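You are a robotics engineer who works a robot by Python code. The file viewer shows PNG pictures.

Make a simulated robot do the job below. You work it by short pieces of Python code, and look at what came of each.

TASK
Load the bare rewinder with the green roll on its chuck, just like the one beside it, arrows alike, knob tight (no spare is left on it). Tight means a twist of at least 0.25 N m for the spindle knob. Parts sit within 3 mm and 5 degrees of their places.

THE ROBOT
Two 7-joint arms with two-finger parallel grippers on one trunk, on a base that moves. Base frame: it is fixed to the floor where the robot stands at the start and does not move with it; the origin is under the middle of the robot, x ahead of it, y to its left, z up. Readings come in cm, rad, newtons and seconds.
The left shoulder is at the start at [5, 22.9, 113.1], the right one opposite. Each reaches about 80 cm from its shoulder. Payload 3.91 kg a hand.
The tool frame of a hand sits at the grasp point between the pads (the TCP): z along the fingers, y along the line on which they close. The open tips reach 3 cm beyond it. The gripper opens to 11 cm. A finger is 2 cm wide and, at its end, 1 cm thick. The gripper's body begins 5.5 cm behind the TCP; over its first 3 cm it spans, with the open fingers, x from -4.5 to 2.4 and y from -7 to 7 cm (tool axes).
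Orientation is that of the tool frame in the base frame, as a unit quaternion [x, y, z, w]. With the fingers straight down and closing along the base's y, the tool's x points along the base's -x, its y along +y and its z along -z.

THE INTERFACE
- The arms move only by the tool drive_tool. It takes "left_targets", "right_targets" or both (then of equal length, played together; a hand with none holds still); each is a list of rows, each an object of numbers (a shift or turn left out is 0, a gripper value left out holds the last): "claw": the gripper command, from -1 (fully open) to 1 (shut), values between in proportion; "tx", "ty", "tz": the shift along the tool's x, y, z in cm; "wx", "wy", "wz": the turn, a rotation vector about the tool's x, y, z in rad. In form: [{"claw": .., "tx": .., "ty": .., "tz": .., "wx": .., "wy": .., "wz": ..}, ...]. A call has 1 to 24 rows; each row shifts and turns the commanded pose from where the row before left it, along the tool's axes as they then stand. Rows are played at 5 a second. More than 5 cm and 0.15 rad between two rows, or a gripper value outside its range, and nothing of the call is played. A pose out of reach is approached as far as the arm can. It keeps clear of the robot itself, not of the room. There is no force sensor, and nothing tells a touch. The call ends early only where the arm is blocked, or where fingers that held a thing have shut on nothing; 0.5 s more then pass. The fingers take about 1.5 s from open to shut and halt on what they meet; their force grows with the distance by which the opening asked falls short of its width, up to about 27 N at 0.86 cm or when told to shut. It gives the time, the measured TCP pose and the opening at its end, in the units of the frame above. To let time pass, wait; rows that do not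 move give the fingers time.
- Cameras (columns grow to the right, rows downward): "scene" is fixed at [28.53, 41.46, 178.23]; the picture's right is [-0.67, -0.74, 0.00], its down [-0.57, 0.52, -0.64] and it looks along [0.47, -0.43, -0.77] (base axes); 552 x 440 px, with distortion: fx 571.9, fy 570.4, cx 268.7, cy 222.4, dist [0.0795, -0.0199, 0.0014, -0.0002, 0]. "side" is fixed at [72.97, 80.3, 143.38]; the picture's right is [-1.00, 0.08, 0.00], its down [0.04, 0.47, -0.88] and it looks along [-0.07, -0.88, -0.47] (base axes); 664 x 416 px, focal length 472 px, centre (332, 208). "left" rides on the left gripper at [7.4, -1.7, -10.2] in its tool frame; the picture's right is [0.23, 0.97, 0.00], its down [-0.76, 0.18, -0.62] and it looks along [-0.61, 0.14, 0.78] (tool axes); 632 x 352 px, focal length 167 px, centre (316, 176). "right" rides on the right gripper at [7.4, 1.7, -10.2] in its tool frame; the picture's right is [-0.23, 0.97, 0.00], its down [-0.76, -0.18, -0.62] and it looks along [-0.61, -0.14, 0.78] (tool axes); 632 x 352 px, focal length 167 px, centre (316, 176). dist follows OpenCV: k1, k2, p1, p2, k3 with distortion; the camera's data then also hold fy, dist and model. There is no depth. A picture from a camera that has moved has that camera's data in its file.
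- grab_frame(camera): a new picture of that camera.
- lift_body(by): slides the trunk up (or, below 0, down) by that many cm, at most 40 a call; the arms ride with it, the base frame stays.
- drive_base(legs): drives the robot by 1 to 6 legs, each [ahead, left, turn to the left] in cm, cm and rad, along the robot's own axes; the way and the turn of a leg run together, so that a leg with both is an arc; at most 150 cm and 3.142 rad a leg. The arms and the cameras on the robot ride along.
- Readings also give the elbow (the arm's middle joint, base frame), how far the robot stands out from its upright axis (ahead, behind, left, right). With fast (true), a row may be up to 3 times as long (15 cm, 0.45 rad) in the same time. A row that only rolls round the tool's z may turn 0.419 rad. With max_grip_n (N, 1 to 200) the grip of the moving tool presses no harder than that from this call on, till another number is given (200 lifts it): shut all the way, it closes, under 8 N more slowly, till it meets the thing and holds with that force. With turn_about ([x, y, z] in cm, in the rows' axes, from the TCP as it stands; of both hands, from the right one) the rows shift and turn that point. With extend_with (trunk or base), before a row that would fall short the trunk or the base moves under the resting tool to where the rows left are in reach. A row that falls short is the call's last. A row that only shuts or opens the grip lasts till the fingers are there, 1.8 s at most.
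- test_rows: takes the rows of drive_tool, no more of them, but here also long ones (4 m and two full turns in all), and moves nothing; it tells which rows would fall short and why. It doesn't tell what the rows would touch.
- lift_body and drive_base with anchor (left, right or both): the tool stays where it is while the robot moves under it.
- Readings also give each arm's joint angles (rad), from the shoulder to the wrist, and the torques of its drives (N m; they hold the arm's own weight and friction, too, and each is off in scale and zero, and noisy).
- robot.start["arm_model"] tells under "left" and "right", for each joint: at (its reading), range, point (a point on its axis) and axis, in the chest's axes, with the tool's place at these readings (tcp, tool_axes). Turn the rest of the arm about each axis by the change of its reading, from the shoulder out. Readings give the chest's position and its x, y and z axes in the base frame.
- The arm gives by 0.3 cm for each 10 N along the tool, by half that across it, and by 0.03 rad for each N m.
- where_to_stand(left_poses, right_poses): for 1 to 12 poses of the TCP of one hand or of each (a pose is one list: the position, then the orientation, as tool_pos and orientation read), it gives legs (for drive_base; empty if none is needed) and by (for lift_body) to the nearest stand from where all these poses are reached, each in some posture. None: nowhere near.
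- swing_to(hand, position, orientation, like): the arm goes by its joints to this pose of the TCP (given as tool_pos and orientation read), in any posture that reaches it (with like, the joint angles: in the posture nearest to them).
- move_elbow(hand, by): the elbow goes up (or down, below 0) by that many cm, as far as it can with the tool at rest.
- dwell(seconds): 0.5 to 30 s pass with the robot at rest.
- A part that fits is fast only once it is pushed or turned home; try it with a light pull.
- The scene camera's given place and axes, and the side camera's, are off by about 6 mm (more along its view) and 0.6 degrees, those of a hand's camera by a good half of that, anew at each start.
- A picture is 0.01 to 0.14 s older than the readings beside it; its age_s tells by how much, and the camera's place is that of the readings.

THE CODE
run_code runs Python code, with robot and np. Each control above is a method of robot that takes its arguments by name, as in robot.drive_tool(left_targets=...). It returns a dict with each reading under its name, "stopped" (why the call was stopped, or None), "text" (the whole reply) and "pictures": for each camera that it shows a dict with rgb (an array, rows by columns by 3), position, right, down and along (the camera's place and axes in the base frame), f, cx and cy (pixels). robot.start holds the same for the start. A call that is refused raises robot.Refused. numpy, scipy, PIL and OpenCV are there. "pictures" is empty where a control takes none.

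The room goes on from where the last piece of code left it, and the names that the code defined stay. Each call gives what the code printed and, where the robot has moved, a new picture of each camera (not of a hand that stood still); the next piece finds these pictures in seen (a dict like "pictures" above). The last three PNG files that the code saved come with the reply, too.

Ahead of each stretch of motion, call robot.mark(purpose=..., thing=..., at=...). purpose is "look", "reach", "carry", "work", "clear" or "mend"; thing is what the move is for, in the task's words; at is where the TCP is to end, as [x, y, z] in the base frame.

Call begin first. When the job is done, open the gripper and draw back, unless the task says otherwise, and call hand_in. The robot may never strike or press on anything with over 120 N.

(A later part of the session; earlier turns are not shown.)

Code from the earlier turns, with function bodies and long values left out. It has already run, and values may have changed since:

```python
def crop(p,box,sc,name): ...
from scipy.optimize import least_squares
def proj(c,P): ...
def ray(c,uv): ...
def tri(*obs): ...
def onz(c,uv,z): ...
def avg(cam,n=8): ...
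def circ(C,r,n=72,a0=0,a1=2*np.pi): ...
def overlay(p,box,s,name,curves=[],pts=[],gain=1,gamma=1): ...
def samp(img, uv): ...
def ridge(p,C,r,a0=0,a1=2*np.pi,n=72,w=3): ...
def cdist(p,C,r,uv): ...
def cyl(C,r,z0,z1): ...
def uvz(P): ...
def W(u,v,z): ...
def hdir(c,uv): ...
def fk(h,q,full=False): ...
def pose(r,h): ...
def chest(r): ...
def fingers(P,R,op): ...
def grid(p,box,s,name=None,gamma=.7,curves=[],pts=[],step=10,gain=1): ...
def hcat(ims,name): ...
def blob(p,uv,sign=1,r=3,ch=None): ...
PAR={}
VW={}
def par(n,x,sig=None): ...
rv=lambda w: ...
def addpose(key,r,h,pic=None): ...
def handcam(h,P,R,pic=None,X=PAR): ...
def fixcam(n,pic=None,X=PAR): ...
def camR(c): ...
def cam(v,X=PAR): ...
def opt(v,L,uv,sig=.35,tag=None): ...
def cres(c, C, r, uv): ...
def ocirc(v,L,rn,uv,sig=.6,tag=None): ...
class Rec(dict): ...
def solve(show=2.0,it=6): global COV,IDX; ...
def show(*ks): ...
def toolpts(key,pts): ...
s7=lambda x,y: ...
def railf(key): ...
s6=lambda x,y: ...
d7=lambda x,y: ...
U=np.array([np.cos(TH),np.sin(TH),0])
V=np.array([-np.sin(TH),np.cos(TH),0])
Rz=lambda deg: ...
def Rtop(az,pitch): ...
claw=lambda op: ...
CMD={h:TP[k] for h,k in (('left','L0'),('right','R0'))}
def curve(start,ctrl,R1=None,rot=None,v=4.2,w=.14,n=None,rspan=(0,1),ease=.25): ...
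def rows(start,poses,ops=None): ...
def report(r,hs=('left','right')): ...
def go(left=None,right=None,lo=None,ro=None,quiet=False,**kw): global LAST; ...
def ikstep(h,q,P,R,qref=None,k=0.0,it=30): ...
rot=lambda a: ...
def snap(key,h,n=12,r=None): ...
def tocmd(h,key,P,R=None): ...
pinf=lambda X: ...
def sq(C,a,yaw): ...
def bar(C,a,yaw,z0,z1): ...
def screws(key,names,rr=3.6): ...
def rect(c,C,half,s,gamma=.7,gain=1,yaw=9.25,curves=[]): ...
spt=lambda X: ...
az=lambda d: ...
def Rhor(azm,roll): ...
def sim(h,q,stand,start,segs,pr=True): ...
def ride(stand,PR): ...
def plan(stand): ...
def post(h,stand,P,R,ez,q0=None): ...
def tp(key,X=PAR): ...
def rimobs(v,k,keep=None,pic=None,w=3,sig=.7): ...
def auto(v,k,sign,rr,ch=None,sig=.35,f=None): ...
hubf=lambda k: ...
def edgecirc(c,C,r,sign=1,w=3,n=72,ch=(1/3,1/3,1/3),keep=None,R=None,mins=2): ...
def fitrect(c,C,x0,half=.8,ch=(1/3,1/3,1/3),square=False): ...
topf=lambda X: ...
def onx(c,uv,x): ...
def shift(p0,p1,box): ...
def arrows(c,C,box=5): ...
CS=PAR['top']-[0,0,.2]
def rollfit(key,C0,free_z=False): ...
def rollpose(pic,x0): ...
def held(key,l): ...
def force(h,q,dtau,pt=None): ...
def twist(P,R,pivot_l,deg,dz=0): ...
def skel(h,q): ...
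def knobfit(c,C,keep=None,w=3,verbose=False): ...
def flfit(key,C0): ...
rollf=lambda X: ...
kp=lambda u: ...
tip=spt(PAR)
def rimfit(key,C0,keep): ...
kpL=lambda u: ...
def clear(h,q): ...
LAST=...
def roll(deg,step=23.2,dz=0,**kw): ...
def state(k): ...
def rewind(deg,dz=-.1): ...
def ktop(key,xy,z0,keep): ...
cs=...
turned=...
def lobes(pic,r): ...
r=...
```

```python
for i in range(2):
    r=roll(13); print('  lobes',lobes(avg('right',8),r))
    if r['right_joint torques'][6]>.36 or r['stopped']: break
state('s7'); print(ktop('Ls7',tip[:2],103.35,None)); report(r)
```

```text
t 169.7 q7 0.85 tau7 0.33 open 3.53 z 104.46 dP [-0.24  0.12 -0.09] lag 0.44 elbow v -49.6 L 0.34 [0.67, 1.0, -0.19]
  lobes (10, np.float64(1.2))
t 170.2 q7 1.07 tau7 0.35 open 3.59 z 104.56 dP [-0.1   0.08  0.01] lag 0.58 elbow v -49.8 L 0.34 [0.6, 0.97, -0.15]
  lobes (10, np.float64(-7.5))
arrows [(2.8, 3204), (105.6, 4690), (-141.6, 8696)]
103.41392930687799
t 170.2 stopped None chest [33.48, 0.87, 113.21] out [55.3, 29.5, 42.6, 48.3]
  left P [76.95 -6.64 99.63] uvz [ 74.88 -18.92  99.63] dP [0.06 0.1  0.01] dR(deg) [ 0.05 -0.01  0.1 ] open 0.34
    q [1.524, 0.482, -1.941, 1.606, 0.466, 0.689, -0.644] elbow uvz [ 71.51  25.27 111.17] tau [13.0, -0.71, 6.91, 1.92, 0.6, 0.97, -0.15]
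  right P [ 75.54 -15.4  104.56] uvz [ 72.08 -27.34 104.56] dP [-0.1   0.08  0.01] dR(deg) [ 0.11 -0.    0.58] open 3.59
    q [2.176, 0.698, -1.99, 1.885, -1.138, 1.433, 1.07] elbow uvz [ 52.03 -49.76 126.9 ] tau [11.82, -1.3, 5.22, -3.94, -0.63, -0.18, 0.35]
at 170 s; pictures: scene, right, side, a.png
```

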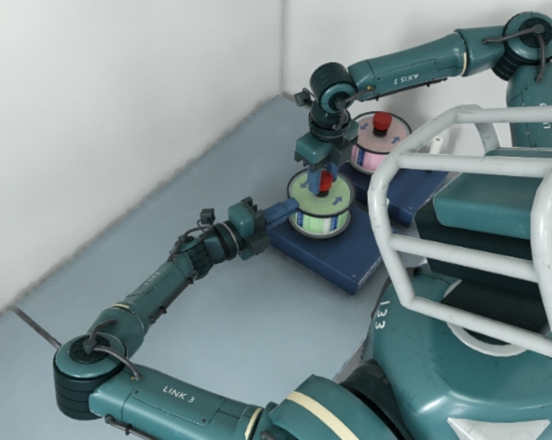

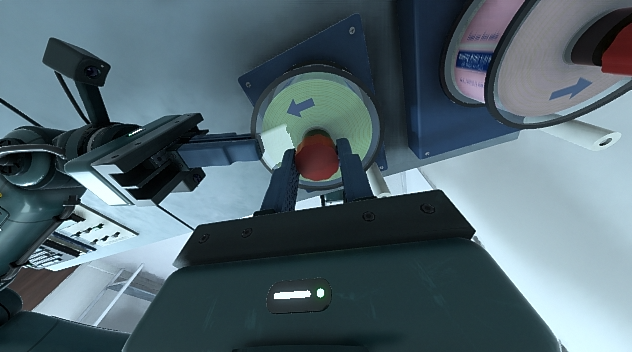

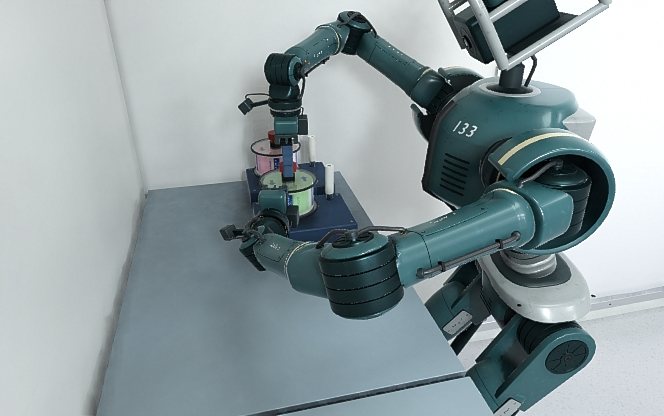

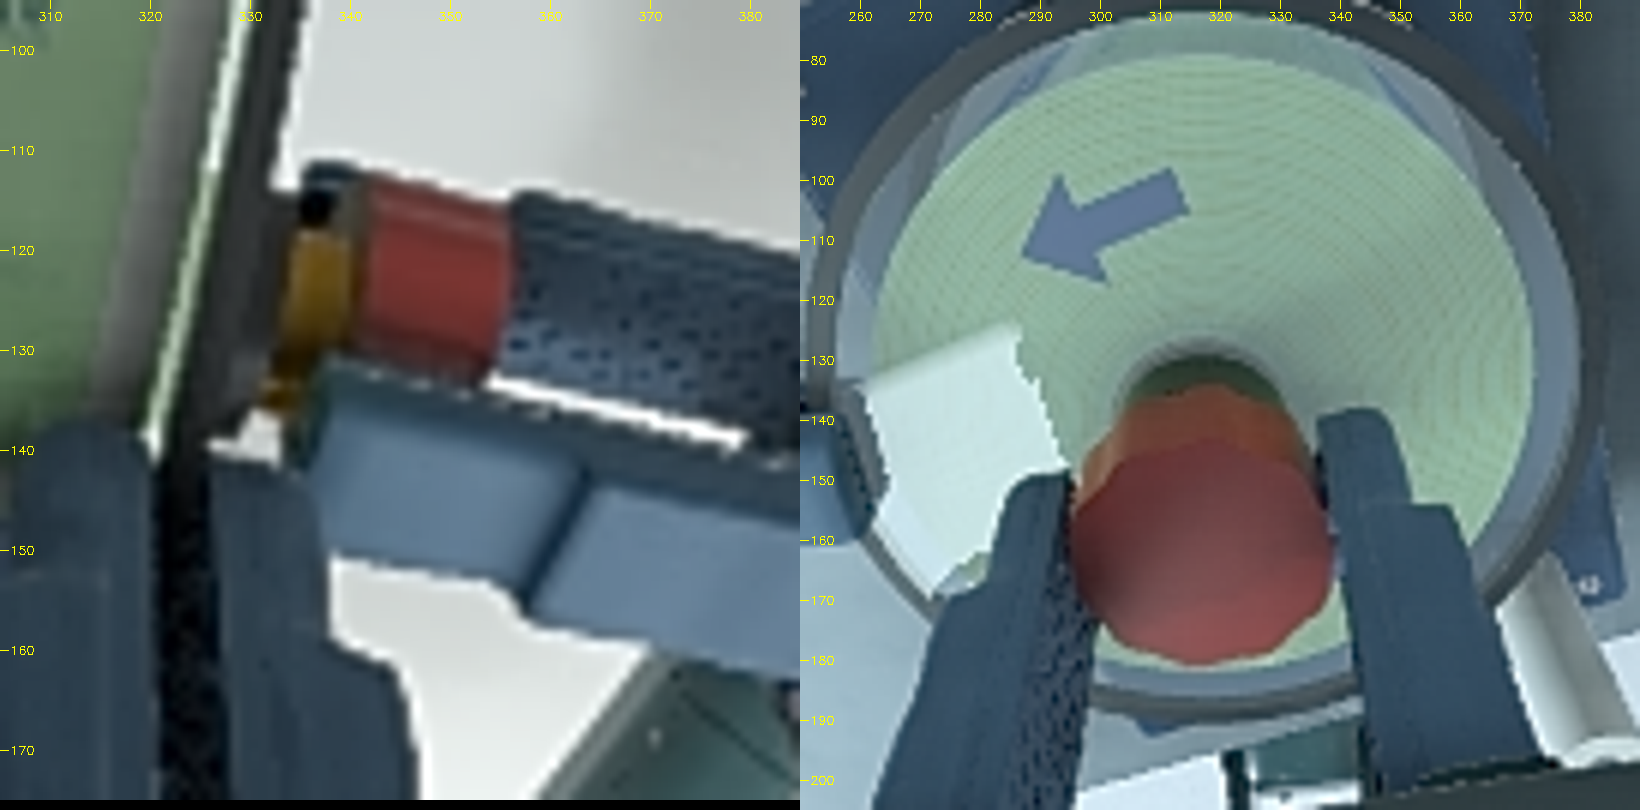

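```python
PR0,RcR=CMD['right']; PL0,RcL=CMD['left']; zb=-RcL[:,2]
robot.mark(purpose='clear',thing='spindle knob and upper flange',at=(PR0+[0,0,13]+2*U).round(1).tolist())
pr=[(PR0,RcR)]+curve(CMD['right'],[PR0+[0,0,9],PR0+[0,0,13]+2*U],n=6)
pl=[(PL0,RcL)]+curve(CMD['left'],[PL0+6*zb,PL0+10*zb+[0,0,1.7]],n=6)
r=go(right=pr,ro=[6,6.5,7.5,9,10,11,11],left=pl,lo=[2,2,2.5,4,6,8,9],max_grip_n=200)
snap('Lf','left',20); snap('Rf','right',20); sdf=avg('side',4); scf=avg('scene',4)
print('green',arrows(cam('Rf'),rollf(PAR)),arrows(fixcam('scene',scf),rollf(PAR)),'pink',arrows(cam('Rf'),CS),arrows(fixcam('scene',scf),CS))
def model(xy): return [circ([*xy,z],r_) for z,r_ in ((103.4,1.86),(101.0,1.47),(99.59,6.48),(93.0,6.48))]
cs=model(tip[:2])+[circ([0,0,0],.01)]+model(PAR['top'][:2])
grid(cam('Lf'),(235,0,360,150),8,'a.png',gamma=.8,curves=cs)
hcat([grid(fixcam('side',sdf),(235,120,365,260),6.5,gamma=.9),grid(fixcam('scene',scf),(260,100,450,300),4.5,gamma=.9)],'b.png')
pc=PAR['pincol']; print('roller top z',[round(float(o[2]+v[2]*np.linalg.norm(p[:2]-o[:2])/np.linalg.norm(v[:2])),2) for p,(o,v) in ((pc,ray(cam('side'),blob(sdf,(329.5,165.6),-1,1.8))),(pc-21*V,ray(cam('side'),blob(sdf,(312.2,136.5),-1,1.8))))])
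```

```text
t 172.4 stopped None chest [33.34, 0.83, 113.07] out [56.8, 29.5, 48.9, 45.7]
  left P [ 78.48   3.18 101.41] uvz [ 77.97  -9.48 101.41] dP [0.04 0.05 0.12] dR(deg) [ 0.05 -0.01  0.09] open 9.01
    q [1.611, 0.71, -2.004, 1.634, 0.368, 0.887, -0.541] elbow uvz [ 68.89  32.05 113.32] tau [12.07, -0.63, 6.07, 0.57, 0.63, 0.55, -0.13]
  right P [ 77.43 -15.26 117.55] uvz [ 73.97 -27.51 117.55] dP [-0.19 -0.1  -0.  ] dR(deg) [ 0.34 -0.12 -0.57] open 11.01
    q [2.328, 0.593, -1.881, 1.564, -0.955, 1.714, 0.949] elbow uvz [ 51.62 -46.55 131.02] tau [11.54, -1.61, 4.95, -2.72, -0.08, 0.09, -0.16]
green [(2.5, 3295), (-168.9, 1313)] [(1.7, 2867), (-176.0, 2922)] pink [(3.7, 3345), (-176.8, 3427)] [(4.8, 1902), (-176.6, 1949)]
roller top z [99.87, 99.77]
at 172 s; pictures: scene, right, left, side, a.png, b.png
```

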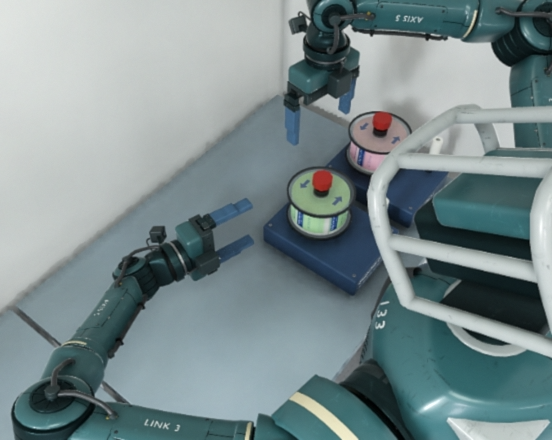

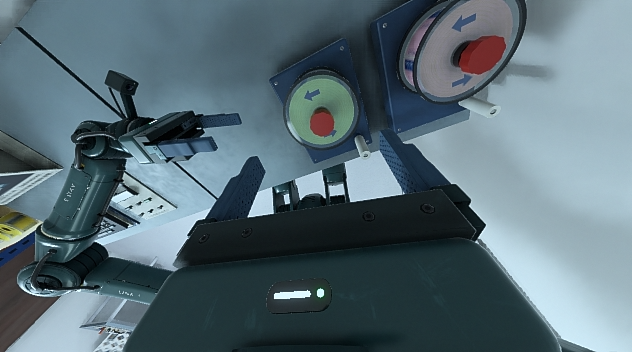

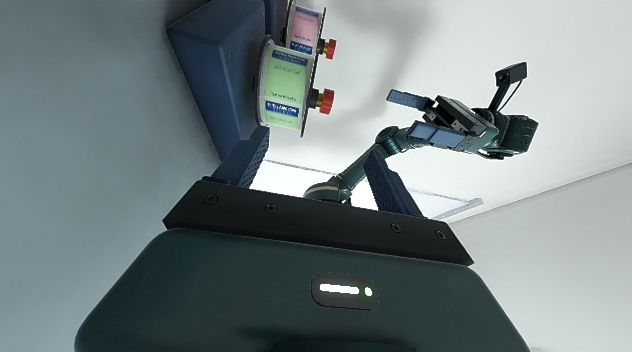

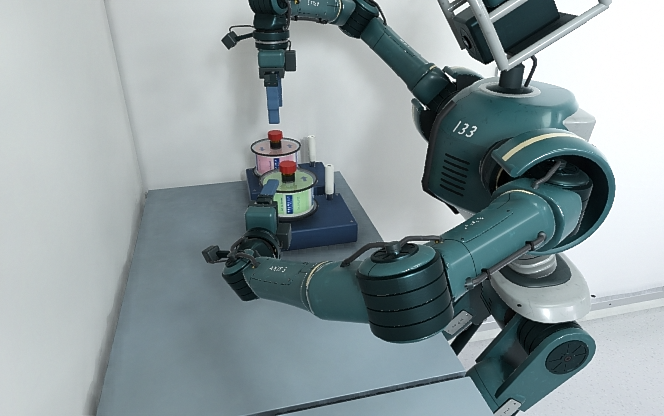

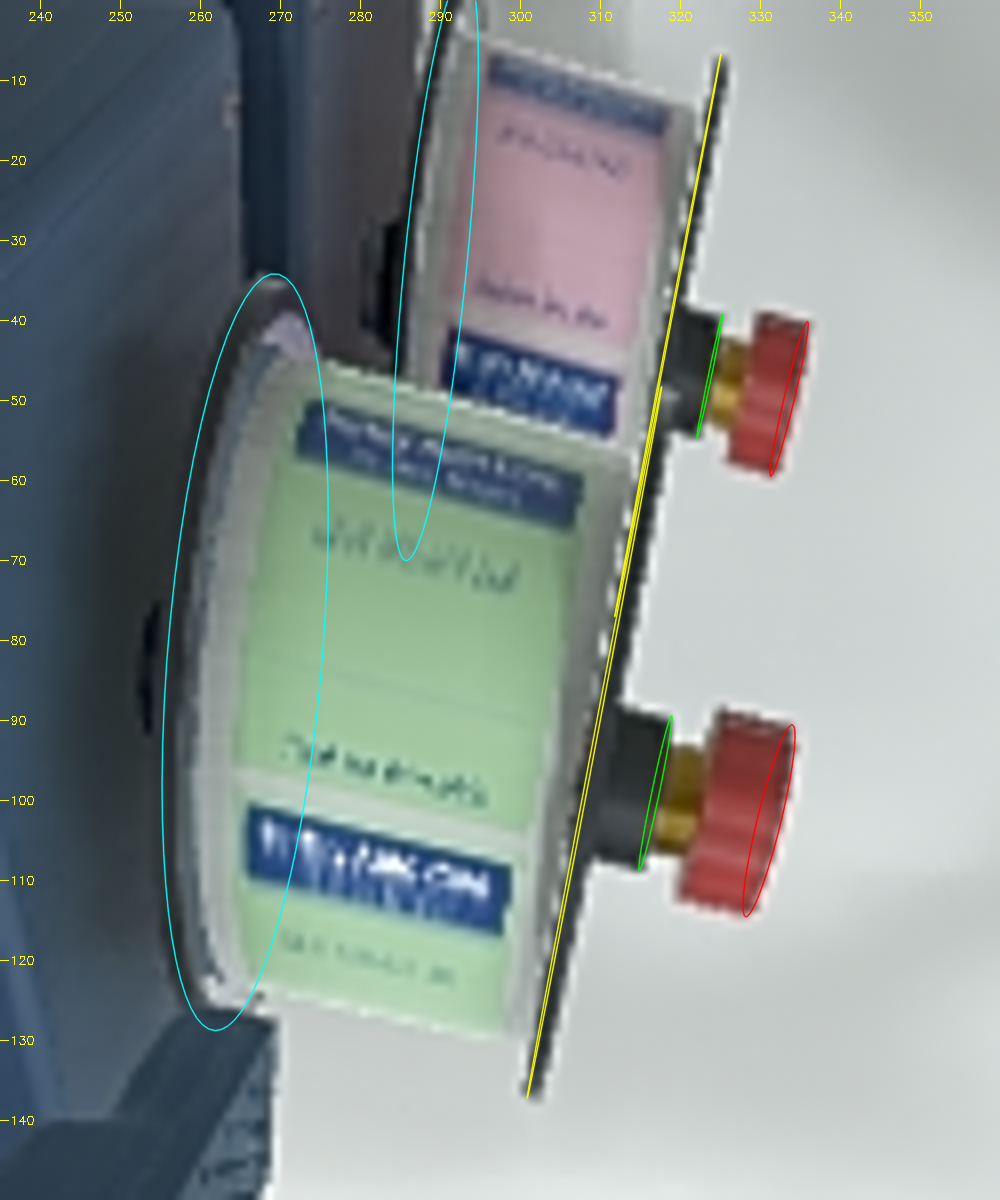

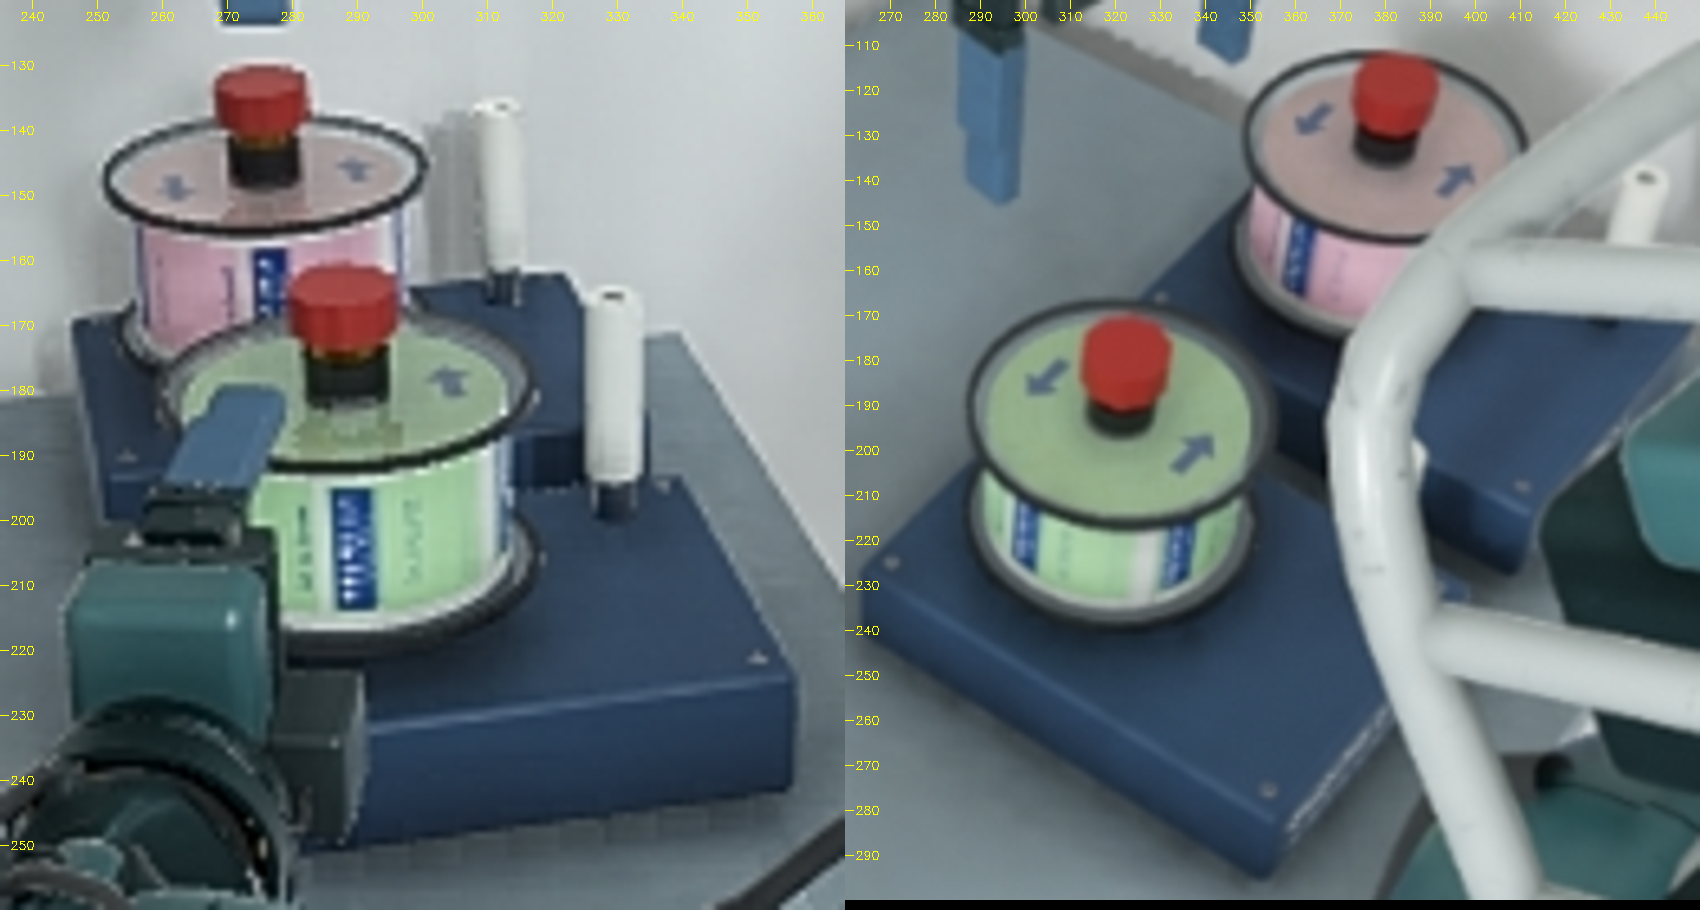

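Request:
hand_in()

```text
Handed in.
```

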